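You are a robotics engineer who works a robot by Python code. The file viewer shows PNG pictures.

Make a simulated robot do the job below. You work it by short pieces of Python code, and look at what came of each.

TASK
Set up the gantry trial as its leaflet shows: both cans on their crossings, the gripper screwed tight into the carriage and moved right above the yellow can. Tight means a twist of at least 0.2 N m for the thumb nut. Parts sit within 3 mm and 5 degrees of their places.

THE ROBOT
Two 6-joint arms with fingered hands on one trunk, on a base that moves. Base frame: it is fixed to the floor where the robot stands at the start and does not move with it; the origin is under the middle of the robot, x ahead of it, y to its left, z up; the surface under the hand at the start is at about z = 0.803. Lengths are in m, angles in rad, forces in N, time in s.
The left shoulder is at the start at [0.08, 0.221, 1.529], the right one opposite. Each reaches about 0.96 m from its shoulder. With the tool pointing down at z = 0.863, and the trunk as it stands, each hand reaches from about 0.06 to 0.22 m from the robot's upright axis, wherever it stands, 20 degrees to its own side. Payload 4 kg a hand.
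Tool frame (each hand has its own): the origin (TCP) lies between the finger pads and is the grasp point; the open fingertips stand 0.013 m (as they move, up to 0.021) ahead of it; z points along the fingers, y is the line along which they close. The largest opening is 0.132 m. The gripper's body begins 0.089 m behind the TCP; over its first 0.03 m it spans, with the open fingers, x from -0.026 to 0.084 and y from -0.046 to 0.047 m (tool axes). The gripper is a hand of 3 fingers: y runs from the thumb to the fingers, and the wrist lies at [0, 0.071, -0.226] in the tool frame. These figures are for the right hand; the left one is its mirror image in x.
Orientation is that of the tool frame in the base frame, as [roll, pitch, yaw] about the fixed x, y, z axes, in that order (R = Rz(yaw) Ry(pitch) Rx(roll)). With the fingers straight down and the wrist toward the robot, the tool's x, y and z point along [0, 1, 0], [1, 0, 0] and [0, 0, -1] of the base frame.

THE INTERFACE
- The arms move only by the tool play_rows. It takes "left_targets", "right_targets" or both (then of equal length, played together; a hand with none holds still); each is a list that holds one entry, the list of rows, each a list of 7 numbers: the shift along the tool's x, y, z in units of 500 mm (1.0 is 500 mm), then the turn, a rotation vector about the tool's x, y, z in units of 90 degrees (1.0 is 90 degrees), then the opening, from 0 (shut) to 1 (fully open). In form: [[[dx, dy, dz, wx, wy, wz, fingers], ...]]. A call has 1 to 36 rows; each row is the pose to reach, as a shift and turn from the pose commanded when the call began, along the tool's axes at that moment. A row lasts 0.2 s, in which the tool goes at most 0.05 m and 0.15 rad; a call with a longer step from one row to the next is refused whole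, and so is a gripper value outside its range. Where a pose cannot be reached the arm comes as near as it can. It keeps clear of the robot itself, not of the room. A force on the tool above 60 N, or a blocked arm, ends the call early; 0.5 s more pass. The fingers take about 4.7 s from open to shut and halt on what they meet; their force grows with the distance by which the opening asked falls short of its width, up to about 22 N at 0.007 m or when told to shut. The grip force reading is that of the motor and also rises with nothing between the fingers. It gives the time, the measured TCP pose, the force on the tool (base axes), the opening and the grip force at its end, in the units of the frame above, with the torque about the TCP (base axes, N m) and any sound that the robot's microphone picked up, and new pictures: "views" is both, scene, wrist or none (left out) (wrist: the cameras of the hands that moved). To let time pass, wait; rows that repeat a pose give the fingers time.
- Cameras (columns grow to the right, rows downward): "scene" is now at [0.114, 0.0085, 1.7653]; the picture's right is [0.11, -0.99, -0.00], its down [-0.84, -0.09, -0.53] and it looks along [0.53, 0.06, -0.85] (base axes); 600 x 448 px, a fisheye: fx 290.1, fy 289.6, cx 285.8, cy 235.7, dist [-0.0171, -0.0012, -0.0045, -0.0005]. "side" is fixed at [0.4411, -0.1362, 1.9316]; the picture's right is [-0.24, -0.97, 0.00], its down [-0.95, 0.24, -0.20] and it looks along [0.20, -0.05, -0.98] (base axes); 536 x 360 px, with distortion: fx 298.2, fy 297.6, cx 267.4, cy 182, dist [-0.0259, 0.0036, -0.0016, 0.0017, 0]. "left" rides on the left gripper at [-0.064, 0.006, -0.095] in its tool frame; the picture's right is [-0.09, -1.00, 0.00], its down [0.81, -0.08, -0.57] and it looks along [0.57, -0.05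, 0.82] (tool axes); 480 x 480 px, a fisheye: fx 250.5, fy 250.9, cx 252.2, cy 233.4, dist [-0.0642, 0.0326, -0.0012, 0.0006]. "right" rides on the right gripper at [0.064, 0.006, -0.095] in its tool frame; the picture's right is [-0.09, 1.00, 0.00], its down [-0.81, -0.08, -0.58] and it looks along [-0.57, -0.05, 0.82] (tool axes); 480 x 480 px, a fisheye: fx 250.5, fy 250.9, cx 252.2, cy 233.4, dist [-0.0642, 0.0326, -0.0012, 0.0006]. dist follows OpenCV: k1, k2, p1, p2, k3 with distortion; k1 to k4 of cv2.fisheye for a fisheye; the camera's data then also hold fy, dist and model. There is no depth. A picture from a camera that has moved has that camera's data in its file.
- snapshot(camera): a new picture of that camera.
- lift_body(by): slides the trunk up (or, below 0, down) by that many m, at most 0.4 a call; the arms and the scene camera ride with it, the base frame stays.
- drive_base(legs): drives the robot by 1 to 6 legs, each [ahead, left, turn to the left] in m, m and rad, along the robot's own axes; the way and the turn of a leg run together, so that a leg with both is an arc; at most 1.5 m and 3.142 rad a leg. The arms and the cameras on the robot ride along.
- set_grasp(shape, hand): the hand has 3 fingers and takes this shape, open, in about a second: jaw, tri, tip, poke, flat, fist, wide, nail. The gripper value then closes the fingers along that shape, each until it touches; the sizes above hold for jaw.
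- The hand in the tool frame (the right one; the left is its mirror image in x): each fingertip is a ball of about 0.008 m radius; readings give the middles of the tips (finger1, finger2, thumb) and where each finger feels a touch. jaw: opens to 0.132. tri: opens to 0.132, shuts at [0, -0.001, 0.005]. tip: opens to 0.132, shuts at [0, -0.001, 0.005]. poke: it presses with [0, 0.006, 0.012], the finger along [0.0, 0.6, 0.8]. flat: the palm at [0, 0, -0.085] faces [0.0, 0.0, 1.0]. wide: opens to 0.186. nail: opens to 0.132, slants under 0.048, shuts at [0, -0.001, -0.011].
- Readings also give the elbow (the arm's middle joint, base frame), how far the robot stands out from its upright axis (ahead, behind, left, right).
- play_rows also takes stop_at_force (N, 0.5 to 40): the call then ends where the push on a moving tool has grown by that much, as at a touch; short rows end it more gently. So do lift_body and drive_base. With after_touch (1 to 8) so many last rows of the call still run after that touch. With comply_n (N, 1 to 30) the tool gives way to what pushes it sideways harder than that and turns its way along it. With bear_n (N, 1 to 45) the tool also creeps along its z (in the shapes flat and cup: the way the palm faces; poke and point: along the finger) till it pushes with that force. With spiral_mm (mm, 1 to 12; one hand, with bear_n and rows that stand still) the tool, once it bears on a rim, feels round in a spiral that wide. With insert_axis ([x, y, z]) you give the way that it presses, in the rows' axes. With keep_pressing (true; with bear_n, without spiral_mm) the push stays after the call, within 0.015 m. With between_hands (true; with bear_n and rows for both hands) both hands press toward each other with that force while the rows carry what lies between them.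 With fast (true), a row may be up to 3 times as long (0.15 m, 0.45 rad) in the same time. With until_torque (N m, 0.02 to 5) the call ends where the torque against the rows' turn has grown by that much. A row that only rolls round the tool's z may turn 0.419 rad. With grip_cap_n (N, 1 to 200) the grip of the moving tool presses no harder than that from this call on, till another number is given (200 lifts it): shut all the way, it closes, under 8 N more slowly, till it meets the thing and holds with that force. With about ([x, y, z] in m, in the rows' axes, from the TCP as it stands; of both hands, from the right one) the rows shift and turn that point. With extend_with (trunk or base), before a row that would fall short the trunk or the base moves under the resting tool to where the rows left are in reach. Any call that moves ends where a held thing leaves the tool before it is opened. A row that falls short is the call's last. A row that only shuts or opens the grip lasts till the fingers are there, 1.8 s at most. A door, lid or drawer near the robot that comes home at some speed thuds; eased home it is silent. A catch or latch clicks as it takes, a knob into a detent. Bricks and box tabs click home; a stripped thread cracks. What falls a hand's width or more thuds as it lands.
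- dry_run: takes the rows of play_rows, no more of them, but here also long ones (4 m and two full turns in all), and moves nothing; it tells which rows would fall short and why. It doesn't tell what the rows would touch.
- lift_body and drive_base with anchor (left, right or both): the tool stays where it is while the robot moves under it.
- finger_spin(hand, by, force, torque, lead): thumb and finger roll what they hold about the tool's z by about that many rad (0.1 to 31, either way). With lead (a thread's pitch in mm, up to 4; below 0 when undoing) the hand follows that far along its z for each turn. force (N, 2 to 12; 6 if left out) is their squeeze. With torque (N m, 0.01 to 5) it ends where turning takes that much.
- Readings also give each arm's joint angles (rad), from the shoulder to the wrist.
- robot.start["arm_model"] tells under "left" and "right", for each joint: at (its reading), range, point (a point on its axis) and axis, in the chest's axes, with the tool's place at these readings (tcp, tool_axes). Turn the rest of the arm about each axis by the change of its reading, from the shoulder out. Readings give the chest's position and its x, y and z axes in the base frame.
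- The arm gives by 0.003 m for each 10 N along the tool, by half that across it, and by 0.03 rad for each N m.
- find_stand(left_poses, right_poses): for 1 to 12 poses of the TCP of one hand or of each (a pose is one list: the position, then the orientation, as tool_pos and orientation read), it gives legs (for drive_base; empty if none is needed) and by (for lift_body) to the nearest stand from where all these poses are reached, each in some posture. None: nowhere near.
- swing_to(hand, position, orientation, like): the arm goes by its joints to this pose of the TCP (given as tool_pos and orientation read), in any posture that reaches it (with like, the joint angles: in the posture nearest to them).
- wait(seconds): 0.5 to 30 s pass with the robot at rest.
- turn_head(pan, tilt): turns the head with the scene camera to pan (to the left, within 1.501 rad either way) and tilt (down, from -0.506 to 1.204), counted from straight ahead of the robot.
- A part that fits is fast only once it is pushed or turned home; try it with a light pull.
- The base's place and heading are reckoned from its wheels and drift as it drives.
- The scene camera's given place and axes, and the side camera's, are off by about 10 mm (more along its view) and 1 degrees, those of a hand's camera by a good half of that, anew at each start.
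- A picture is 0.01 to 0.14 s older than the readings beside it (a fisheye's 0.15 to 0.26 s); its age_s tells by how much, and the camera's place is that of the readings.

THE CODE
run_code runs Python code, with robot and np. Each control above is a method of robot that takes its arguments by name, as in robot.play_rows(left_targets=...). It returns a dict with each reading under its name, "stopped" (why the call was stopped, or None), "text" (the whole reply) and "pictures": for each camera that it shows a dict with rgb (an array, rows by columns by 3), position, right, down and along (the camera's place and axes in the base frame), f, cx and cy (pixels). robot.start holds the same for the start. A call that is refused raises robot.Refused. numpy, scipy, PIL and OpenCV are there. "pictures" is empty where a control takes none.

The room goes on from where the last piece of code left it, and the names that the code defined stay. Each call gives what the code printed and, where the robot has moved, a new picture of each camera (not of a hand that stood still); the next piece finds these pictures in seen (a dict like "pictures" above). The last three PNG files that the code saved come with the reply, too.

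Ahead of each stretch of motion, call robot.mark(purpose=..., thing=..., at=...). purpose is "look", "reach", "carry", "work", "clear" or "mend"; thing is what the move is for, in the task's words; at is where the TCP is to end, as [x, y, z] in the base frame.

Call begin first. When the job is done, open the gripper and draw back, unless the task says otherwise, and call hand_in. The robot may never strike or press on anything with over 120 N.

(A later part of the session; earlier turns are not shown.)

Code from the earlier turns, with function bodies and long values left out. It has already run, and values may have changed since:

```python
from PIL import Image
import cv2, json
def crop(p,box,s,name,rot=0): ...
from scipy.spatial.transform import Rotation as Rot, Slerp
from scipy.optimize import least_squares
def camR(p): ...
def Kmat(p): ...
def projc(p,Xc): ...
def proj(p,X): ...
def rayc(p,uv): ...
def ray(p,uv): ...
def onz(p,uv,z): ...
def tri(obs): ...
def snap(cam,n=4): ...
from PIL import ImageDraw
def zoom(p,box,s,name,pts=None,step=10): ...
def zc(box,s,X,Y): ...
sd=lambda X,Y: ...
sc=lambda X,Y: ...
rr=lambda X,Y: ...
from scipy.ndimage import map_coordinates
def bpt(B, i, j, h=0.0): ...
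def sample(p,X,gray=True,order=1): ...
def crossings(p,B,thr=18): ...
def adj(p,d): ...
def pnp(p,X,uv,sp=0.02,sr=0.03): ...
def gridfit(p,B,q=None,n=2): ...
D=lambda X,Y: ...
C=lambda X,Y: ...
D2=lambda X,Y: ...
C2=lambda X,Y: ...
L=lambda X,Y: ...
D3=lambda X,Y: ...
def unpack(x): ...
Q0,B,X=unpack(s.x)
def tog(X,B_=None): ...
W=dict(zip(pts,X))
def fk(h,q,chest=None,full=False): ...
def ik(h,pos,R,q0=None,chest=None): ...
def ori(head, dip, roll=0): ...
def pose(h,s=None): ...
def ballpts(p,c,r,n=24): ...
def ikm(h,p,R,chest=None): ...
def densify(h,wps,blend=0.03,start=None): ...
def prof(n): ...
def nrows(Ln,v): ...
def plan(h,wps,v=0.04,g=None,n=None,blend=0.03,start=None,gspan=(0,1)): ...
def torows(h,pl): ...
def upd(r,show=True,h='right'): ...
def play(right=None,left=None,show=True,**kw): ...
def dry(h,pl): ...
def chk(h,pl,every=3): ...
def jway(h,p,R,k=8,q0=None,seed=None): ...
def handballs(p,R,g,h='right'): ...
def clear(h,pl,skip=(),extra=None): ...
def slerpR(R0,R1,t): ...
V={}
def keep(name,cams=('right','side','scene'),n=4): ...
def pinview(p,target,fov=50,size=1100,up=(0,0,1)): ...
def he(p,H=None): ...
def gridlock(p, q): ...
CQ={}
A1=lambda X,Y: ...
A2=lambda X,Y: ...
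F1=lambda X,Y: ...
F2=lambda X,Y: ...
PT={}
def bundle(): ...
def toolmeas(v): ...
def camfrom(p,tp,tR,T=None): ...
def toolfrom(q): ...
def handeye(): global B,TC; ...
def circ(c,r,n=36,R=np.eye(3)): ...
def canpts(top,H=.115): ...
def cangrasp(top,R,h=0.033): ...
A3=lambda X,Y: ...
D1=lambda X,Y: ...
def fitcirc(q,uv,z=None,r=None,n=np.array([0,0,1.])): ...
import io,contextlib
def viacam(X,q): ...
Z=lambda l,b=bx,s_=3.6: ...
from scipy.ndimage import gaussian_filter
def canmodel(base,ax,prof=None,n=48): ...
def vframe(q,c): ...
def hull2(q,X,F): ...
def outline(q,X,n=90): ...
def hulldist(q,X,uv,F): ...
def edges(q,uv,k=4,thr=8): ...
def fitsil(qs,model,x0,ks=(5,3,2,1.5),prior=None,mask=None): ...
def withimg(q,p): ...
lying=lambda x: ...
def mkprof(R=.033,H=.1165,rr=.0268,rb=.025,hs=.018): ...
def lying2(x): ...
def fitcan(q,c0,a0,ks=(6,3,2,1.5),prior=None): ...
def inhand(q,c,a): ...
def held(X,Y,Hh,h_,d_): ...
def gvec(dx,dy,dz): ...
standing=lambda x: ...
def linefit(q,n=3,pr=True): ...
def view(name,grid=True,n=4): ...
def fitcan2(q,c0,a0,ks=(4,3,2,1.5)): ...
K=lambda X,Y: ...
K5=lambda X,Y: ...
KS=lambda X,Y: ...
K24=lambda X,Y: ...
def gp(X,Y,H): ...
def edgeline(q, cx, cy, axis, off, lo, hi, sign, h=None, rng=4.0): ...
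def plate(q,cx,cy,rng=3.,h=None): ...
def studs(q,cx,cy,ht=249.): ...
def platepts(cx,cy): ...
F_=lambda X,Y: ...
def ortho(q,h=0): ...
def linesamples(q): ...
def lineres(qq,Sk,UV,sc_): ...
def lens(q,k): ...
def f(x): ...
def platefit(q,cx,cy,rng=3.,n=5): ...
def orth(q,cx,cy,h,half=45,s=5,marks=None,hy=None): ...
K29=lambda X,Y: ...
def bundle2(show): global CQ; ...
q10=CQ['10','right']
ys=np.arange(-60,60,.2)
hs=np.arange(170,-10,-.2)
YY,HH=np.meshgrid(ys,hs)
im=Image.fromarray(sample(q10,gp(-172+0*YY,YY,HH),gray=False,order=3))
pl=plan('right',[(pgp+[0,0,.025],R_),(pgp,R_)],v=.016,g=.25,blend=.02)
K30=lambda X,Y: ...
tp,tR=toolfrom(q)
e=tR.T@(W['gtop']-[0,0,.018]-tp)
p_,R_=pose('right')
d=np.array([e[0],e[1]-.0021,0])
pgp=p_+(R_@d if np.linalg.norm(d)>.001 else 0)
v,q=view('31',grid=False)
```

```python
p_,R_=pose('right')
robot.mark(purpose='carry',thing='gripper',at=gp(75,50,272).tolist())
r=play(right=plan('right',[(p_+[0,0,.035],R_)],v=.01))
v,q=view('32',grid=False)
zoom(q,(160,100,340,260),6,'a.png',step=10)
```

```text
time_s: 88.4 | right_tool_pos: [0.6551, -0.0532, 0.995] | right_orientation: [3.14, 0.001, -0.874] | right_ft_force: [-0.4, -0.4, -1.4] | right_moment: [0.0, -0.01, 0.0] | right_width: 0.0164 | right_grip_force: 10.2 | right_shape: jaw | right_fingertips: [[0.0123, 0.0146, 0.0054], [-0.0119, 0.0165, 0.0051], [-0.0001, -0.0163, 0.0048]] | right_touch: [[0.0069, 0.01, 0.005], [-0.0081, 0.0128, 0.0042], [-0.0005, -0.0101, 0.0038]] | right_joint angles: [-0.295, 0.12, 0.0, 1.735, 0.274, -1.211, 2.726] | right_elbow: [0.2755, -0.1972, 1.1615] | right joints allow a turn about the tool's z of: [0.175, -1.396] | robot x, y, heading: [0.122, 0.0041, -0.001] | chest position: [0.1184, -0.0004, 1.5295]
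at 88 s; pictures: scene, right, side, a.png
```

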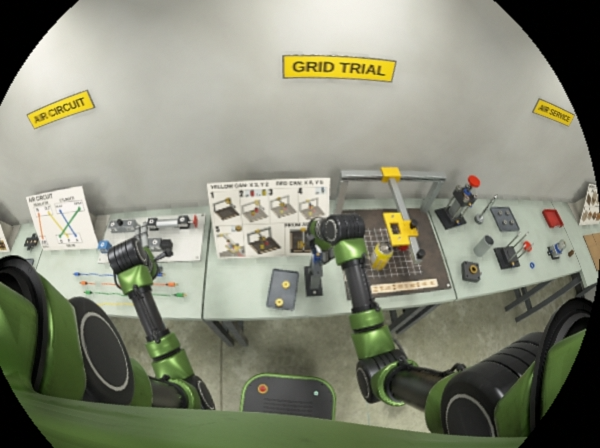

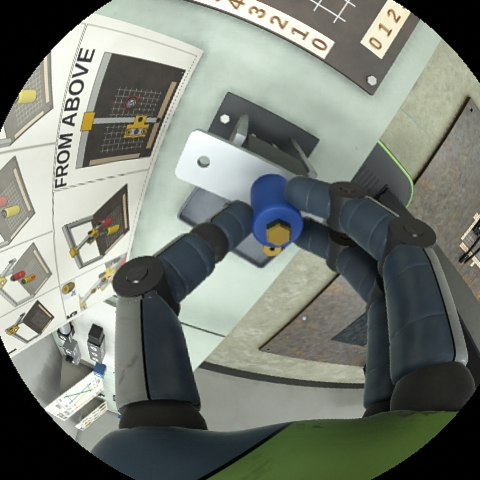

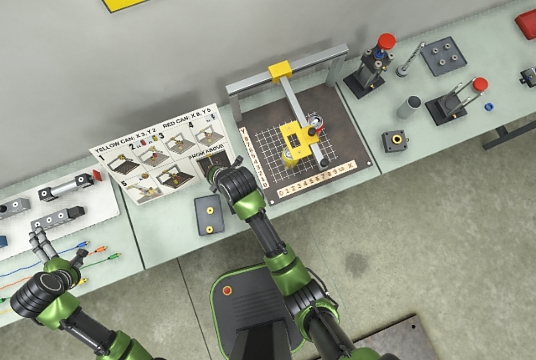

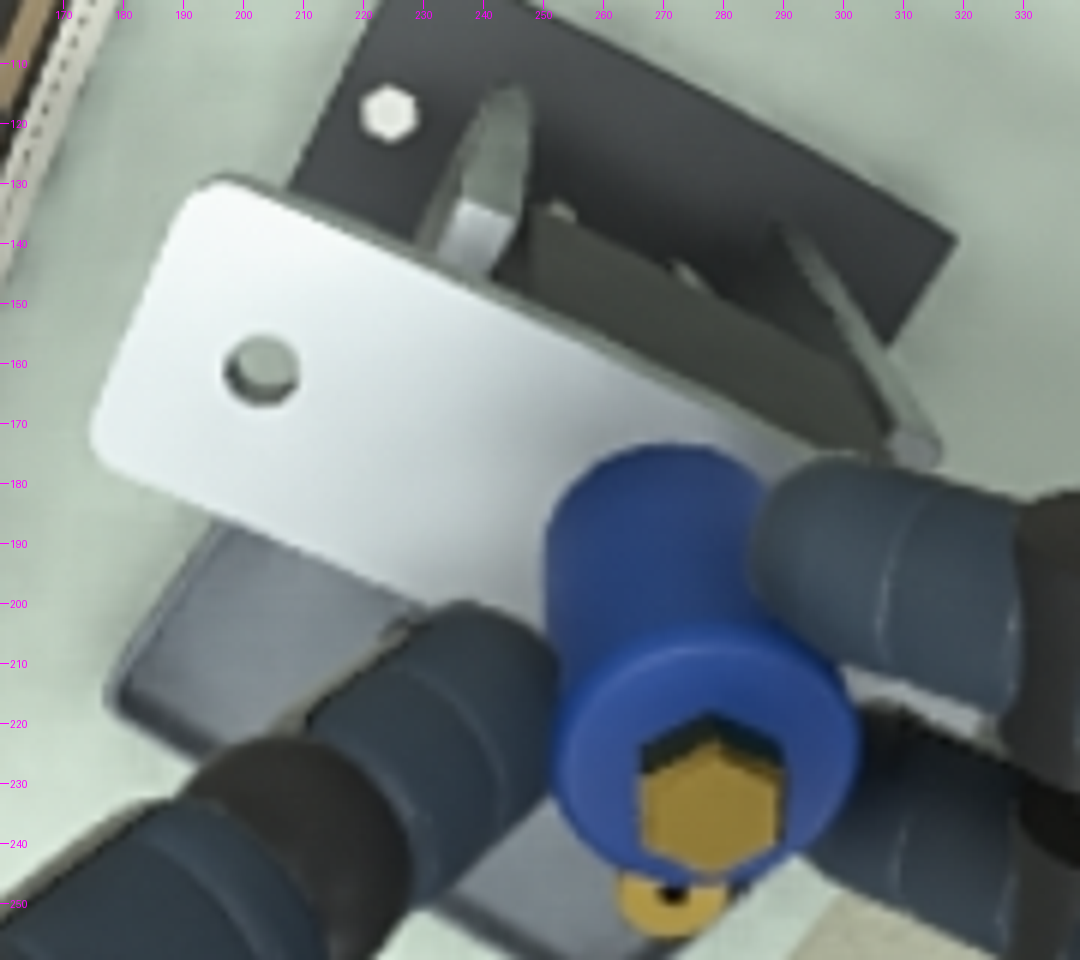

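```python
p_,R_=pose('right');cyl=R_@np.array([0,.002,0])
hov=gp(75.5,53,397)-cyl
pl=plan('right',[(p_+[0,0,.11],R_),(gp(-90,15,385),R_),(gp(10,42,418),R_),(hov+[0,0,.02]+gvec(-8,0,0),R_),(hov,R_)],v=.034,blend=.04)
extra=[([0,.002,d],.018) for d in (.06,.09,.126)]
clear('right',pl[5:],skip=('gtop',),extra=extra);print([tog(a[0]).round().tolist() for a in pl])
t_=robot.dry_run(right_targets=[torows('right',pl)])['text'];assert 'every row' in t_,t_
r=play(right=pl)
v,q=view('33',n=6);platefit(q,75,50)
zoom(q,(160,90,340,260),6,'a.png',proj(q,np.vstack([platepts(75,50)])),step=10)
zoom(v['scene'],(360,170,450,280),9,'b.png')
```

```text
right 10 rows; ik 0.0 [ 0.23  0.55  0.    1.76  0.56 -1.81  2.49] [('carr', (3, 9, 27)), ('knobY', (27, 9, 27)), ('arm', (42, 9, 27)), ('stand', (70, 0, 27)), ('knobX', (83, 9, 27))]
[[-175.0, 5.0, 194.0], [-175.0, 5.0, 214.0], [-175.0, 5.0, 245.0], [-174.0, 5.0, 278.0], [-162.0, 7.0, 307.0], [-140.0, 9.0, 332.0], [-117.0, 12.0, 356.0], [-93.0, 15.0, 378.0], [-65.0, 22.0, 393.0], [-35.0, 30.0, 403.0], [-4.0, 38.0, 413.0], [28.0, 46.0, 417.0], [55.0, 52.0, 413.0], [69.0, 54.0, 403.0], [74.0, 55.0, 397.0]]
time_s: 91.9 | right_tool_pos: [0.7374, -0.2944, 1.2064] | right_orientation: [3.14, 0.003, -0.874] | right_ft_force: [0.2, 0.7, -2.3] | right_moment: [0.0, 0.01, 0.0] | right_width: 0.0159 | right_grip_force: 10.5 | right_shape: jaw | right_fingertips: [[0.0123, 0.0146, 0.0054], [-0.0119, 0.0165, 0.0051], [-0.0001, -0.0163, 0.0048]] | right_touch: [[0.0075, 0.0105, 0.0054], [-0.0085, 0.0118, 0.0049], [-0.0002, -0.0094, 0.0044]] | right_joint angles: [0.237, 0.536, 0.0, 1.794, 0.565, -1.826, 2.494] | right_elbow: [0.4154, -0.2761, 1.2249] | right joints allow a turn about the tool's z of: [0.524, -0.349] | robot x, y, heading: [0.122, 0.0041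, -0.001] | chest position: [0.12, -0.0007, 1.5287]
33 [-0.0058  0.0015 -0.0065 -0.003  -0.0051  0.0007] 0.10219928356145026
lines 384 median px 0.076
73.47 49.06 {'L': nan, 'R': 72.7, 'F': 49.5, 'Bk': 48.4, 'wL': 74.2, 'wR': 73.5, 'wF': 49.2, 'wB': 49.1}
at 92 s; pictures: scene, right, side, a.png, b.png
```

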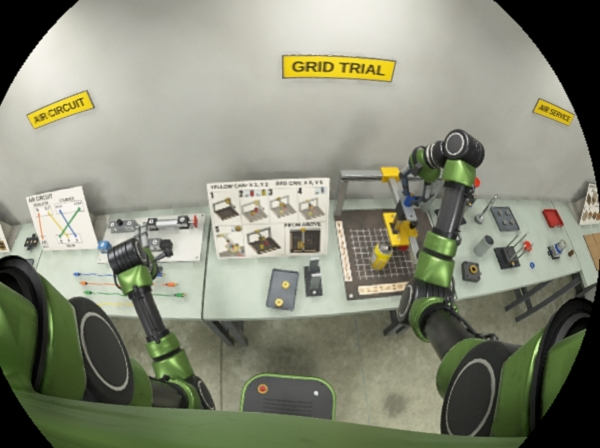

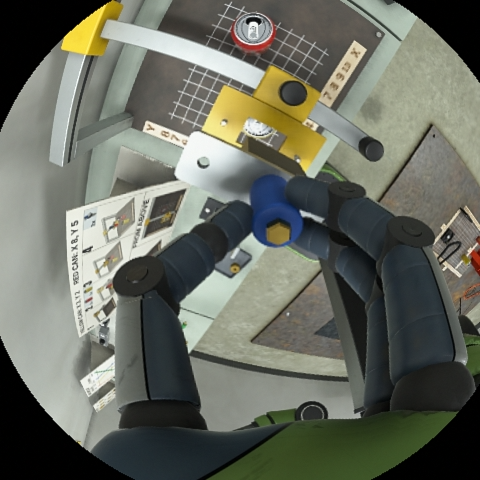

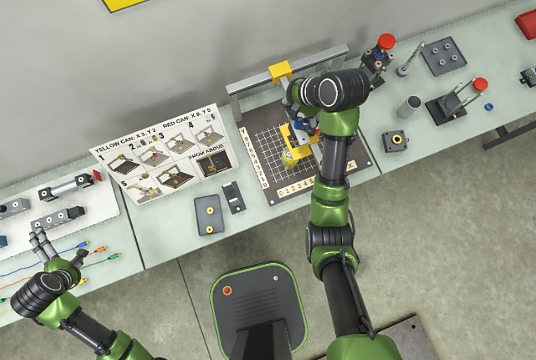

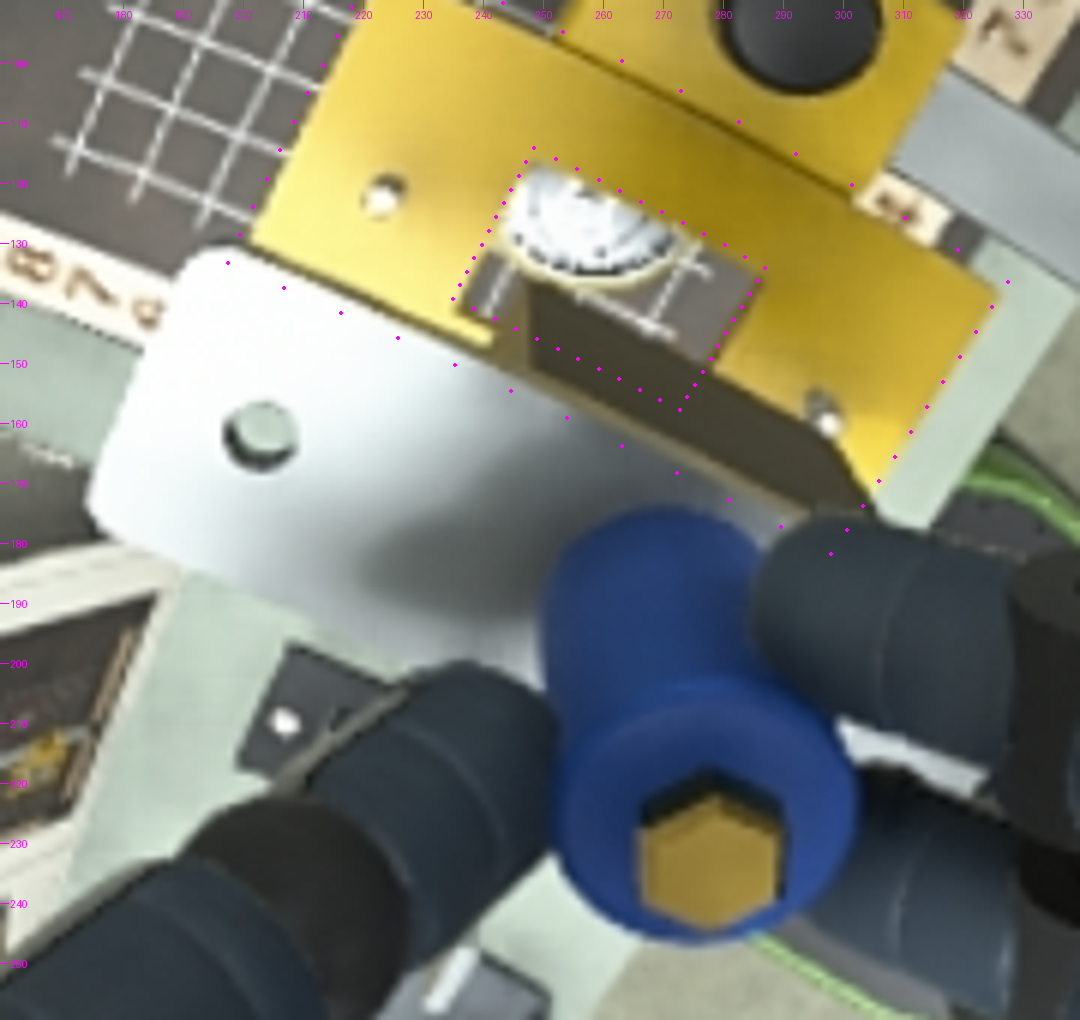

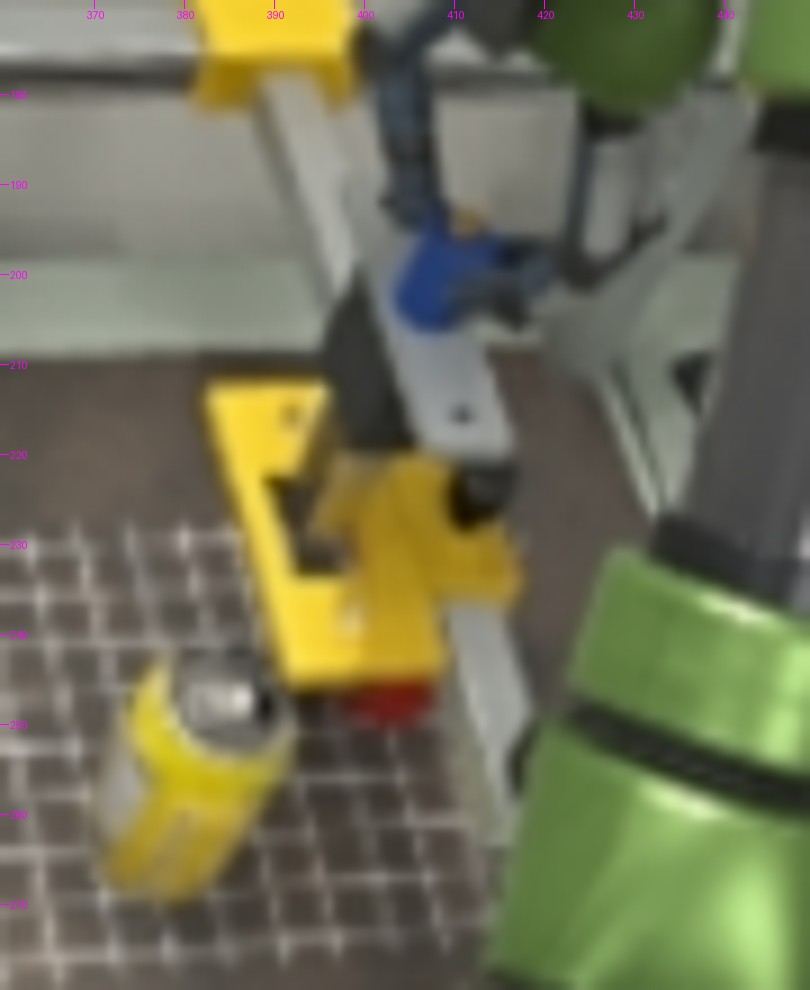

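```python
def seg(a,b,n=10): return np.linspace(a,b,n)
def arcp(c,r,a0,a1,n=12): t=np.radians(np.linspace(a0,a1,n));return np.array(c)+r*np.c_[np.cos(t),np.sin(t),0*t]
GE=dict(hole=arcp([0,41.5,0],3.5,0,330),right=seg([15.2,47,0],[15.2,12,0]),end=seg([-11,53.6,0],[11,53.6,0]),left=seg([-15.3,49,0],[-15.3,20,0]),
  bluebase=arcp([0,0,0],11.8,10,100,8),bluetop=arcp([0,0,35],11.7,140,290,12),bodybot=seg([13,17,-53],[13,-16,-53]),bodyF=seg([12.5,19.7,-50],[12.5,19.7,-15],6),bodyN=seg([12,-19.7,-50],[12,-19.7,-25],6))
def gedges(q,o,R,k):
    a=gaussian_filter(q['rgb'].astype(float),(.5,.5,0));out={}
    for n,Pm in GE.items():
        uv=proj(q,o+Pm@R.T/1000);tn=np.gradient(uv,axis=0);tn/=np.linalg.norm(tn,axis=1)[:,None];nn=np.c_[tn[:,1],-tn[:,0]];t=np.arange(-k-.5,k+.51,.125);res=[]
        for p_,n_,t_ in zip(uv,nn,tn):
            Pq=p_+t[:,None,None]*n_+np.array([-1,0,1])[None,:,None]*t_
            pr=np.stack([map_coordinates(a[...,c],[Pq[...,1],Pq[...,0]],order=1).mean(1) for c in range(3)],1);g_=np.linalg.norm(pr[8:]-pr[:-8],axis=1);tt=t[4:-4]
            w_=np.clip(g_-.75*g_.max(),0,None)*(abs(tt-tt[g_.argmax()])<1.2);res.append((w_*tt).sum()/w_.sum() if g_.max()>6 else np.nan)
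        out[n]=(uv,nn,np.array(res))
    return out
RB=lambda:np.c_[gvec(1000,0,0),gvec(0,1000,0),[0,0,1]]
o30=gp(-172.05,.55,116);E30=gedges(CQ['30','right'],o30,RB(),2.5);print({n:(np.nanmedian(e[2]).round(2),np.nanstd(e[2]).round(2)) for n,e in E30.items()})
zoom(CQ['30','right'],(160,90,340,260),6,'a.png',np.vstack([e[0] for e in E30.values()]))
def gfit(q,o,R,ks=(5,3,2,2)):
    for k in ks:
        E=gedges(q,o,R,k)
        def f(x):
            Rr=Rot.from_rotvec(x[3:]).as_matrix()@R
            r=np.concatenate([((proj(q,o+x[:3]+GE[n]@Rr.T/1000)-uv)*nn).sum(1)-(d-np.nan_to_num(E30[n][2])) for n,(uv,nn,d) in E.items()]);return np.r_[r[~np.isnan(r)],x[3:]/.2]
        s_=least_squares(f,np.zeros(6),loss='cauchy',f_scale=.5 if k<3 else 1.5,x_scale=.01);o=o+s_.x[:3];R=Rot.from_rotvec(s_.x[3:]).as_matrix()@R
    print('px',np.median(abs(s_.fun)).round(2),'plate top',tog(o).round(1),'turn deg (grid axes)',np.degrees(Rot.from_matrix(RB().T@R).as_rotvec()).round(2),'body bottom',tog(o-R[:,2]*.054).round(1),'tips',tog(o-R[:,2]*.114).round(1));return o,R
tp,tR=toolfrom(CQ['30','right']);oT=tR.T@(o30-tp)-[.002,.001,0];RT=tR.T@RB()
for k in ('31','32','33'):
    qq=CQ.get((k,'right')) or camfrom(V[k]['right'],*toolmeas(V[k]));tp,tR=toolfrom(qq);o,R=gfit(qq,tp+tR@oT,tR@RT);oT=tR.T@(o-tp);RT=tR.T@R
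gpts=lambda o,R:o+np.vstack(list(GE.values()))@R.T/1000
zoom(q,(160,90,340,260),6,'b.png',proj(q,gpts(o,R)))
```

```text
{'hole': (np.float64(0.31), np.float64(0.6)), 'right': (np.float64(-1.43), np.float64(0.81)), 'end': (np.float64(1.11), np.float64(0.1)), 'left': (np.float64(0.1), np.float64(0.1)), 'bluebase': (np.float64(0.44), np.float64(0.34)), 'bluetop': (np.float64(0.41), np.float64(1.25)), 'bodybot': (np.float64(1.39), np.float64(0.49)), 'bodyF': (np.float64(-1.74), np.float64(0.13)), 'bodyN': (np.float64(0.03), np.float64(2.47))}
px 0.11 plate top [-175.7    2.8  120. ] turn deg (grid axes) [-0.59  0.38 -0.21] body bottom [-176.     2.2   66. ] tips [-176.4    1.6    6. ]
px 0.14 plate top [-174.7    3.7  155.9] turn deg (grid axes) [ 0.63  0.64 -0.41] body bottom [-175.3    4.3  101.9] tips [-176.     4.9   41.9]
px 0.4 plate top [ 72.4  46.2 364.4] turn deg (grid axes) [-5.08  2.93  1.69] body bottom [ 69.7  41.4 310.7] tips [ 66.8  36.  251. ]
at 92 s; pictures: a.png, b.png
```

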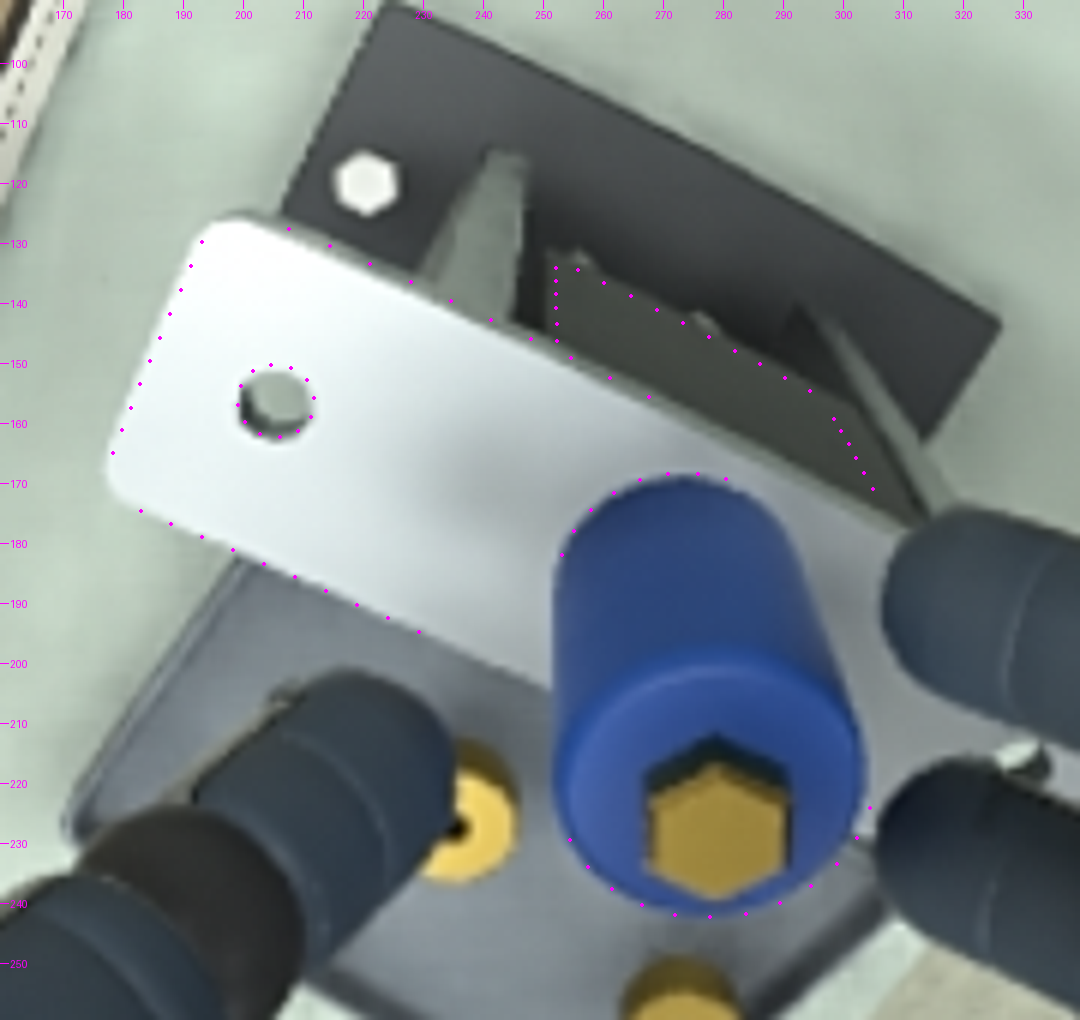

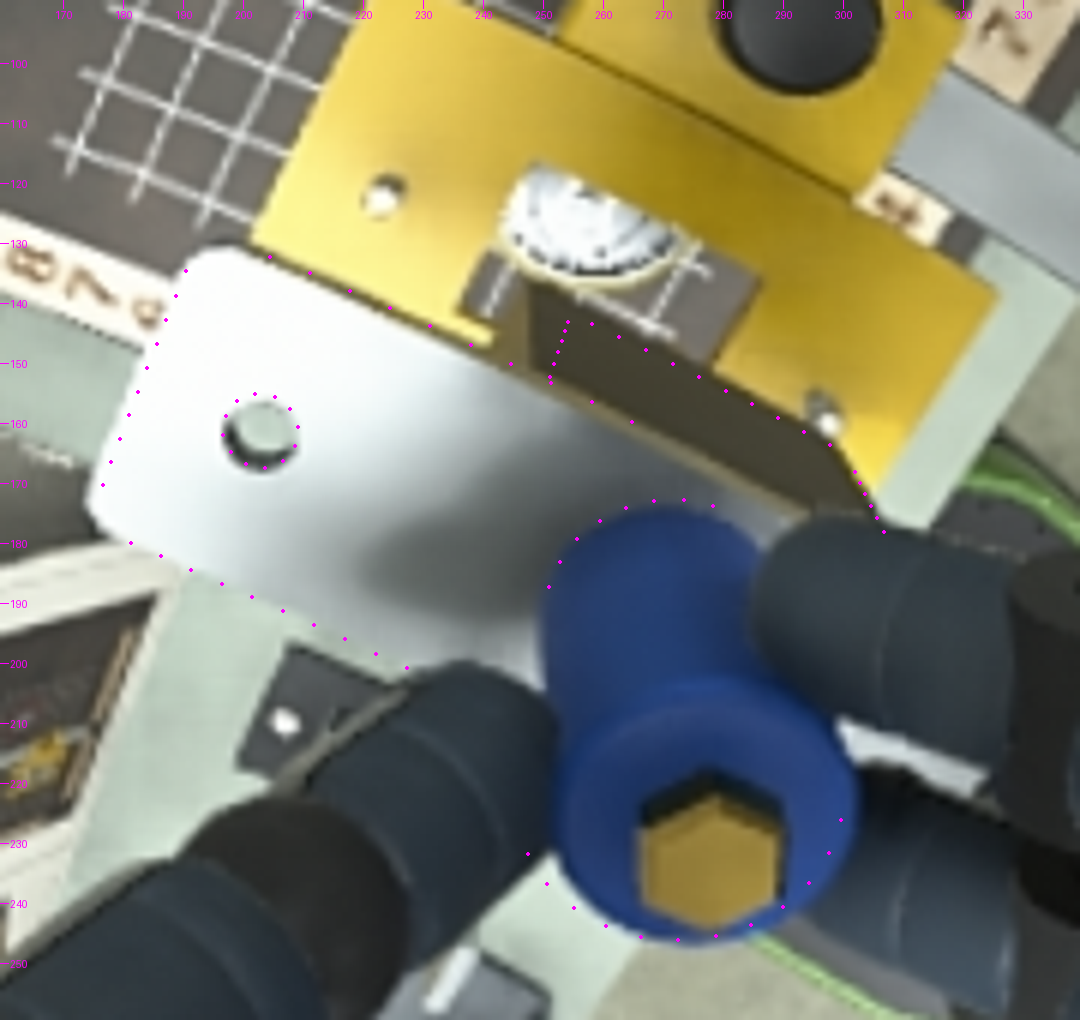

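```python
GE=dict(hole=arcp([0,41.5,0],3.5,0,330),end=seg([-11,54.3,0],[11,54.3,0]),left=seg([-15.3,49,0],[-15.3,20,0]),right=seg([15.2,47,0],[15.2,25,0],6),
  bluebase=arcp([0,0,0],11.6,10,100,8),bluetop=arcp([0.3,0,35],11.7,150,245,10),bodybot=seg([13.9,17,-53],[13.9,-17,-53]),bodyF=seg([13.5,21,-48],[13.5,21,-15],6),bodyN=seg([13.5,-21,-50],[13.5,-21,-28],6))
E30=gedges(CQ['30','right'],o30,RB(),1.5);print({n:(float(np.nanmedian(e[2]).round(2)),float(np.nanstd(e[2]).round(2))) for n,e in E30.items()})
for n in ('right','bodybot','bodyF','bodyN'): E30[n]=(E30[n][0],E30[n][1],np.full(len(E30[n][2]),0. if n=='right' else np.nanmedian(E30[n][2])))
def nipple(q):
    a=q['rgb'].astype(float)[205:250,258:298];m=(a[...,0]-a[...,2]>45)&(a[...,0]>105);n,lab,st,cen=cv2.connectedComponentsWithStats(m.astype(np.uint8));return cen[1+st[1:,4].argmax()]+[258,205]
NIP=np.array([0,0,40.4]);nb=nipple(CQ['30','right'])-proj(CQ['30','right'],o30+RB()@NIP/1000)[0];print(nb)
def gfit(q,o,R,ks=(3,2,1.5,1.5)):
    nu=nipple(q)-nb
    for k in ks:
        E=gedges(q,o,R,k)
        def f(x):
            Rr=Rot.from_rotvec(x[3:]).as_matrix()@R
            r=np.concatenate([((proj(q,o+x[:3]+GE[n]@Rr.T/1000)-uv)*nn).sum(1)-(d-np.nan_to_num(E30[n][2])) for n,(uv,nn,d) in E.items()])
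            return np.r_[r[~np.isnan(r)],x[3:]/.1,np.tile(proj(q,o+x[:3]+Rr@NIP/1000)[0]-nu,8)]
        s_=least_squares(f,np.zeros(6),loss='soft_l1',f_scale=.3,x_scale=.01);o=o+s_.x[:3];R=Rot.from_rotvec(s_.x[3:]).as_matrix()@R
    print('px',np.median(abs(s_.fun)).round(2),'plate top',tog(o).round(1),'turn deg (grid axes)',np.degrees(Rot.from_matrix(RB().T@R).as_rotvec()).round(2),'body bottom',tog(o-R[:,2]*.054).round(1),'tips',tog(o-R[:,2]*.114).round(1));return o,R
tp,tR=toolfrom(CQ['30','right']);oT=tR.T@(o30-tp)-[.0028,.001,0];RT=tR.T@RB()
for k in ('31','33'):
    qq=CQ.get((k,'right')) or camfrom(V[k]['right'],*toolmeas(V[k]));tp,tR=toolfrom(qq);o,R=gfit(qq,tp+tR@oT,tR@RT);oT=tR.T@(o-tp);RT=tR.T@R
zoom(q,(160,90,340,260),6,'b.png',proj(q,gpts(o,R)))
```

```text
{'hole': (0.31, 0.6), 'end': (-0.14, 0.08), 'left': (0.1, 0.1), 'right': (-1.2, 0.07), 'bluebase': (0.1, 0.34), 'bluetop': (-0.26, 0.49), 'bodybot': (0.2, 0.53), 'bodyF': (-0.65, 0.04), 'bodyN': (1.19, 0.11)}
[-1.5892  0.6154]
px 0.11 plate top [-175.9    2.8  119.5] turn deg (grid axes) [ 0.02  0.18 -0.31] body bottom [-176.     2.8   65.5] tips [-176.2    2.8    5.5]
px 0.15 plate top [ 71.   45.9 360.7] turn deg (grid axes) [ 1.46  1.4  -0.6 ] body bottom [ 69.7  47.2 306.7] tips [ 68.2  48.8 246.8]
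at 92 s; pictures: b.png
```

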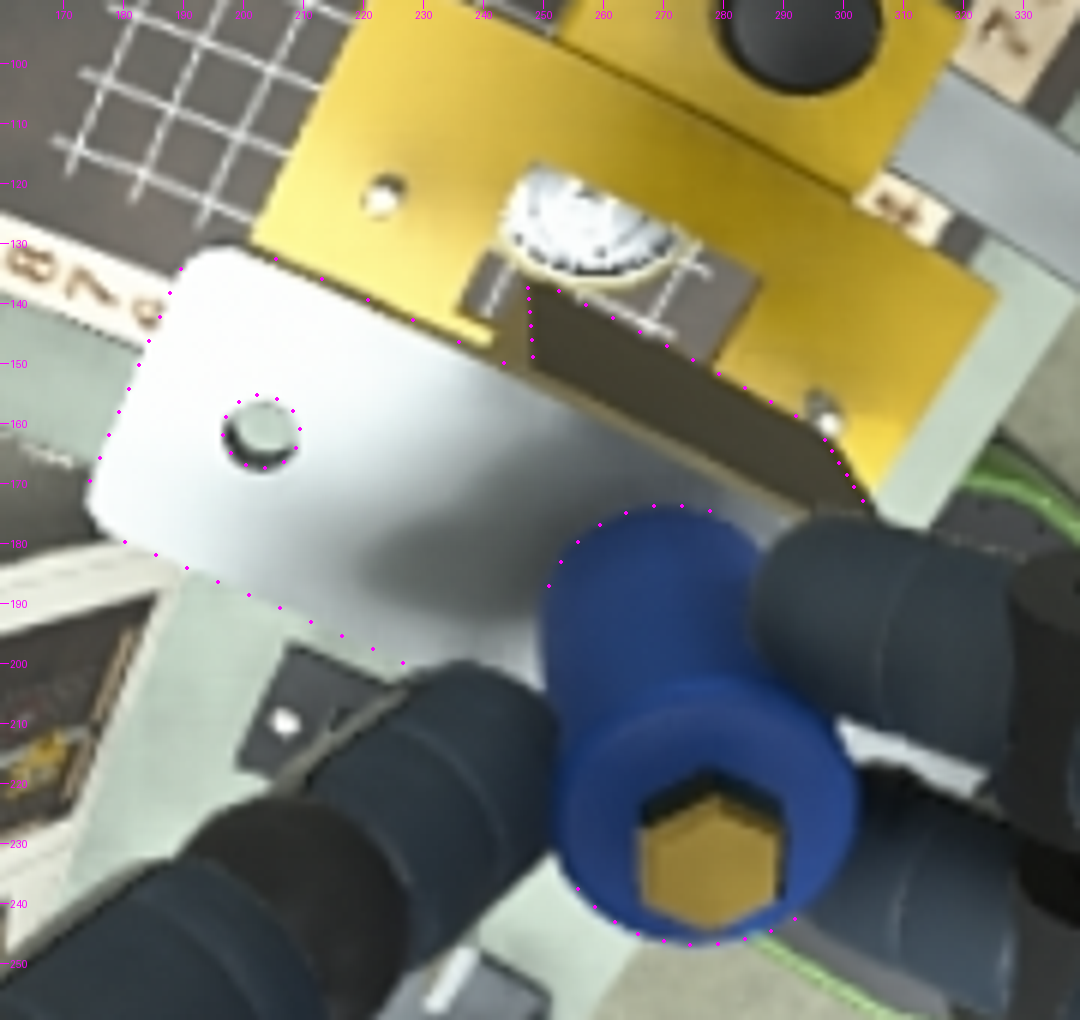

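```python
def movepart(q,o,R,o1,R1):
    tp,tR=toolfrom(q);dR=R1@R.T;tp1=o1+dR@(tp-o);p0,R0=pose('right');M=R0@tR.T
    return p0+M@(tp1-tp),M@dR@tR
p1,R1=movepart(q,o,R,gp(73.5,49.1,297),RB());p_,R_=pose('right');print(p1-p_)
pl=plan('right',[(np.r_[p1[:2],p_[2]-.008],R1),(p1,R1)],v=.012,blend=.008)
r=play(right=pl)
v,q=view('34',n=6);cx,cy=platefit(q,73.5,49);tp,tR=toolfrom(q);o,R=gfit(q,tp+tR@oT,tR@RT);oT=tR.T@(o-tp);RT=tR.T@R
zoom(q,(160,80,350,250),5.5,'b.png',proj(q,np.vstack([gpts(o,R),platepts(cx,cy),studs(q,cx,cy)])))
```

```text
[ 0.0038 -0.0009 -0.0638]
time_s: 94.1 | right_tool_pos: [0.7419, -0.2957, 1.1434] | right_orientation: [3.11, -0.007, -0.864] | right_ft_force: [0.6, 0.0, -1.7] | right_moment: [0.0, -0.01, 0.03] | right_width: 0.0159 | right_grip_force: 9.9 | right_shape: jaw | right_fingertips: [[0.0123, 0.0146, 0.0054], [-0.0119, 0.0165, 0.0051], [-0.0001, -0.0163, 0.0048]] | right_touch: [[0.007, 0.01, 0.005], [-0.0083, 0.0117, 0.0051], [-0.0019, -0.0101, 0.0039]] | right_joint angles: [0.227, 0.466, 0.0, 1.703, 0.522, -1.705, 2.4] | right_elbow: [0.3934, -0.2688, 1.2073] | right joints allow a turn about the tool's z of: [0.698, -0.524] | robot x, y, heading: [0.122, 0.0041, -0.001] | chest position: [0.1199, -0.0006, 1.5287]
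28 [-0.0061  0.0006 -0.0058 -0.002  -0.0059 -0.0006] 0.11124518084182256
lines 347 median px 0.083
73.98 48.5 {'L': nan, 'R': 73.3, 'F': 49.0, 'Bk': 47.8, 'wL': nan, 'wR': 74.7, 'wF': nan, 'wB': 48.7}
px 0.16 plate top [ 75.1  49.5 297.8] turn deg (grid axes) [ 0.49  0.52 -0.29] body bottom [ 74.6  49.9 243.8] tips [ 74.1  50.5 183.8]
at 94 s; pictures: scene, right, side, b.png
```

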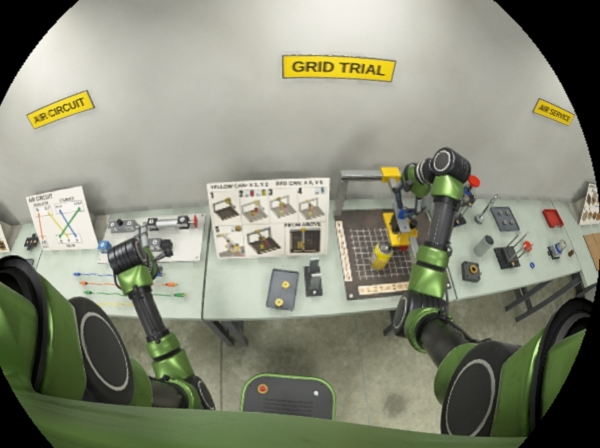

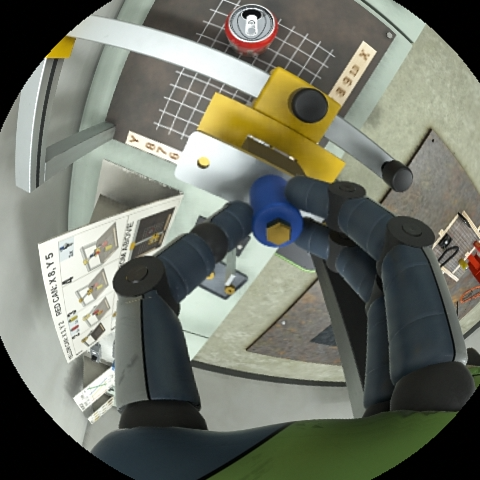

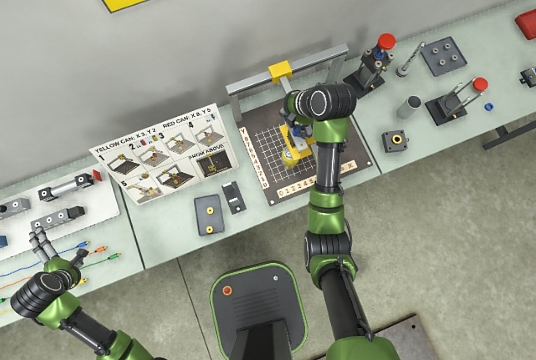

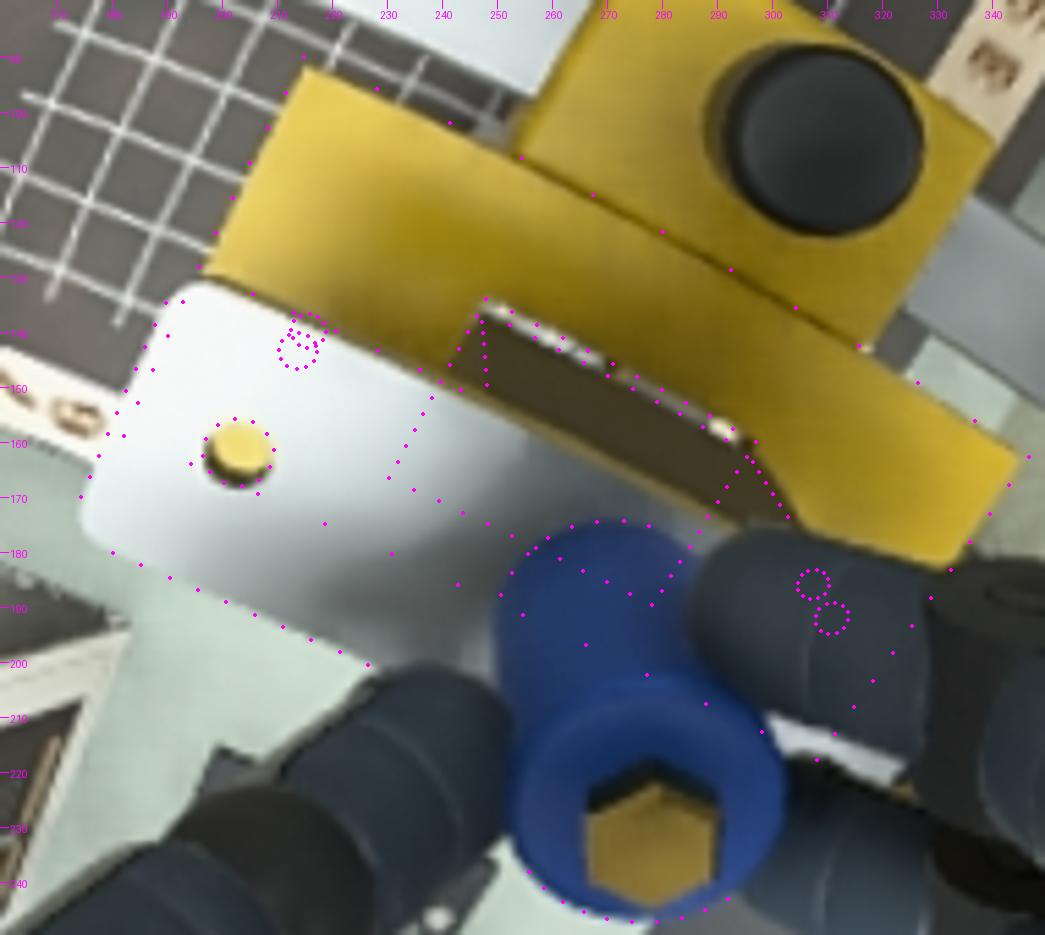

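```python
p1,R1=movepart(q,o,R,gp(73.8,48.6,242.0),RB());p_,R_=pose('right');print(p1-p_)
pl=plan('right',[(np.r_[p1[:2],p_[2]-.002],R1),(p1,R1)],v=.005,blend=.002)
r=play(right=pl,stop_at_force=4)
v,q=view('35',n=6);cx,cy=platefit(q,73.5,49);tp,tR=toolfrom(q);o,R=gfit(q,tp+tR@oT,tR@RT);oT=tR.T@(o-tp);RT=tR.T@R
zoom(q,(160,80,350,250),5.5,'b.png',proj(q,np.vstack([platepts(cx,cy)])))
```

```text
[-0.0013  0.0016 -0.0558]
time_s: 97.2 | right_tool_pos: [0.7405, -0.2922, 1.0899] | right_orientation: [3.099, -0.008, -0.863] | right_ft_force: [-0.5, 0.0, -0.8] | right_moment: [0.04, 0.0, 0.02] | right_width: 0.0159 | right_grip_force: 10.2 | right_shape: jaw | right_fingertips: [[0.0123, 0.0146, 0.0054], [-0.0119, 0.0165, 0.0051], [-0.0001, -0.0163, 0.0048]] | right_touch: [[0.0071, 0.0098, 0.0049], [-0.0083, 0.0123, 0.0047], [-0.0007, -0.01, 0.0037]] | right_joint angles: [0.22, 0.407, 0.0, 1.627, 0.504, -1.59, 2.337] | right_elbow: [0.3757, -0.2629, 1.2024] | right joints allow a turn about the tool's z of: [0.698, -0.698] | robot x, y, heading: [0.122, 0.0041, -0.001] | chest position: [0.1197, -0.0006, 1.5287]
27 [-0.0056 -0.0007 -0.0038 -0.0021 -0.007  -0.0002] 0.10705931396410491
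lines 277 median px 0.091
73.06 47.02 {'L': 73.1, 'R': 73.0, 'F': nan, 'Bk': 47.0, 'wL': nan, 'wR': 73.0, 'wF': nan, 'wB': nan}
px 0.18 plate top [ 72.6  48.4 242.4] turn deg (grid axes) [ 2.07 -0.99 -0.71] body bottom [ 73.6  50.3 188.4] tips [ 74.6  52.5 128.5]
at 97 s; pictures: scene, right, side, b.png
```

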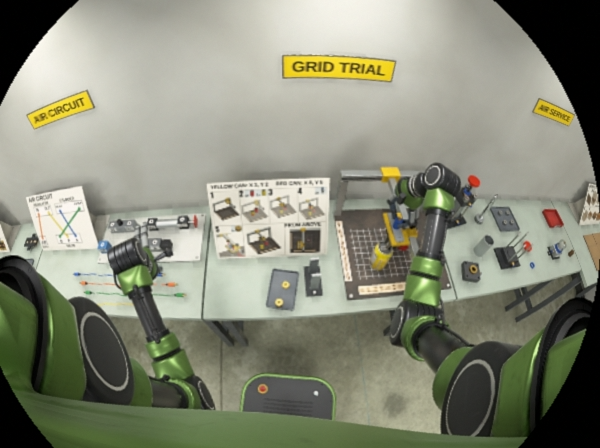

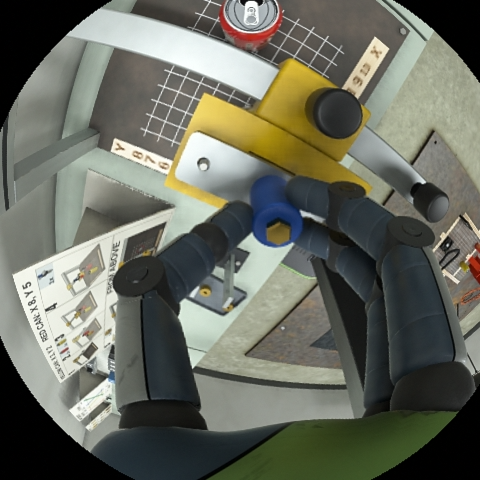

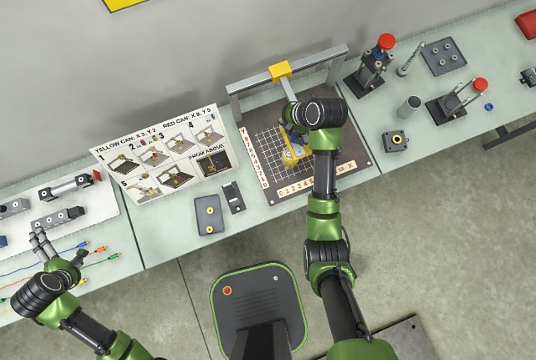

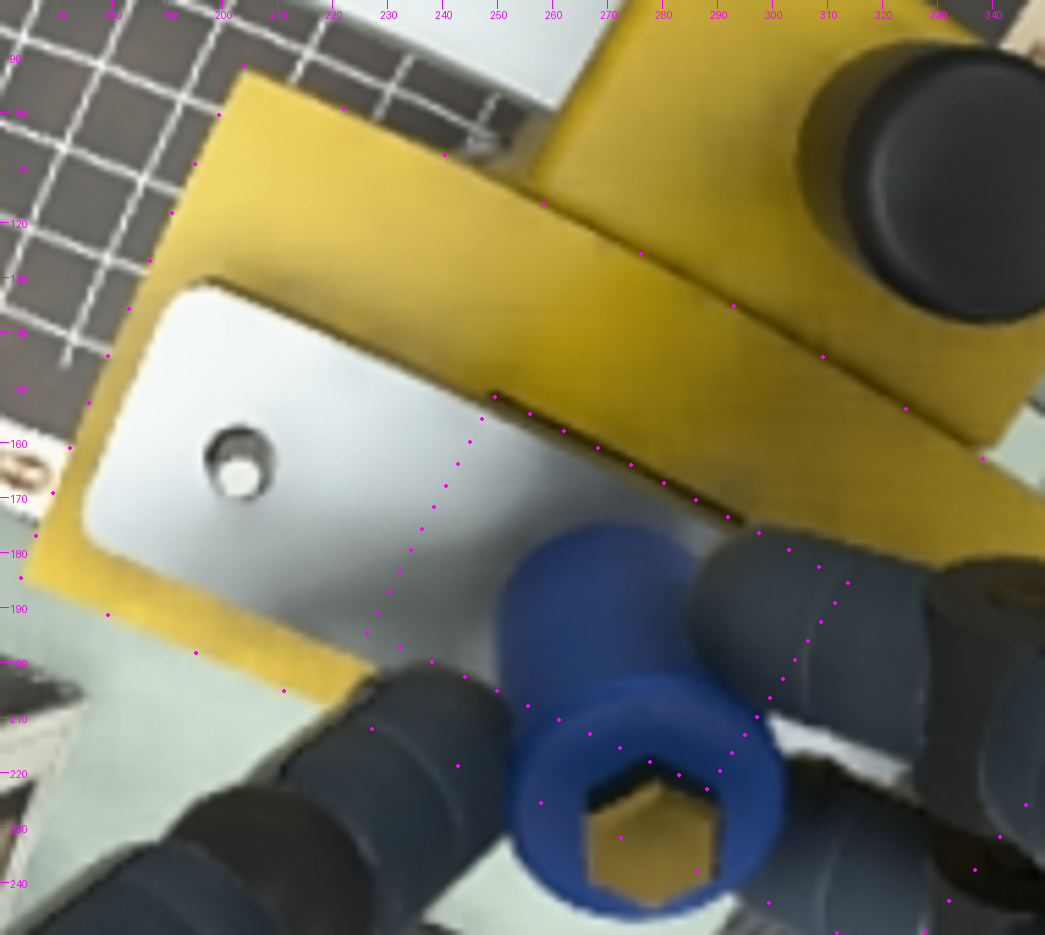

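```python
p_,R_=pose('right')
r=play(right=[(p_-[0,0,d/1000],R_,.04) for d in (1,2,3,4,5)],stop_at_force=4)
v,q=view('36',n=4)
zoom(q,(160,80,350,250),5.5,'b.png')
```

```text
time_s: 98.6 | right_tool_pos: [0.7405, -0.2921, 1.0897] | right_orientation: [3.099, -0.008, -0.863] | right_ft_force: [-1.1, 0.0, 0.5] | right_moment: [0.03, -0.04, -0.03] | right_width: 0.0159 | right_grip_force: 10.3 | right_shape: jaw | right_fingertips: [[0.0123, 0.0146, 0.0054], [-0.0119, 0.0165, 0.0051], [0.0001, -0.016, 0.0034]] | right_touch: [[0.0069, 0.0097, 0.005], [-0.0081, 0.0122, 0.0051], [-0.001, -0.0092, 0.0048]] | right_joint angles: [0.218, 0.407, 0.0, 1.625, 0.504, -1.59, 2.337] | right_elbow: [0.3757, -0.2629, 1.2024] | right joints allow a turn about the tool's z of: [0.698, -0.698] | robot x, y, heading: [0.122, 0.0041, -0.001] | chest position: [0.1199, -0.0004, 1.5293] | stopped in row 4 (right hand): the force on the tool changed by as much as was asked; the commanded pose now lies on the row's line, as far along as the tool got
23 [-0.006  -0.0014 -0.0058 -0.0009 -0.0071 -0.0003] 0.11371819017193989
lines 274 median px 0.088
at 99 s; pictures: scene, side, b.png
```

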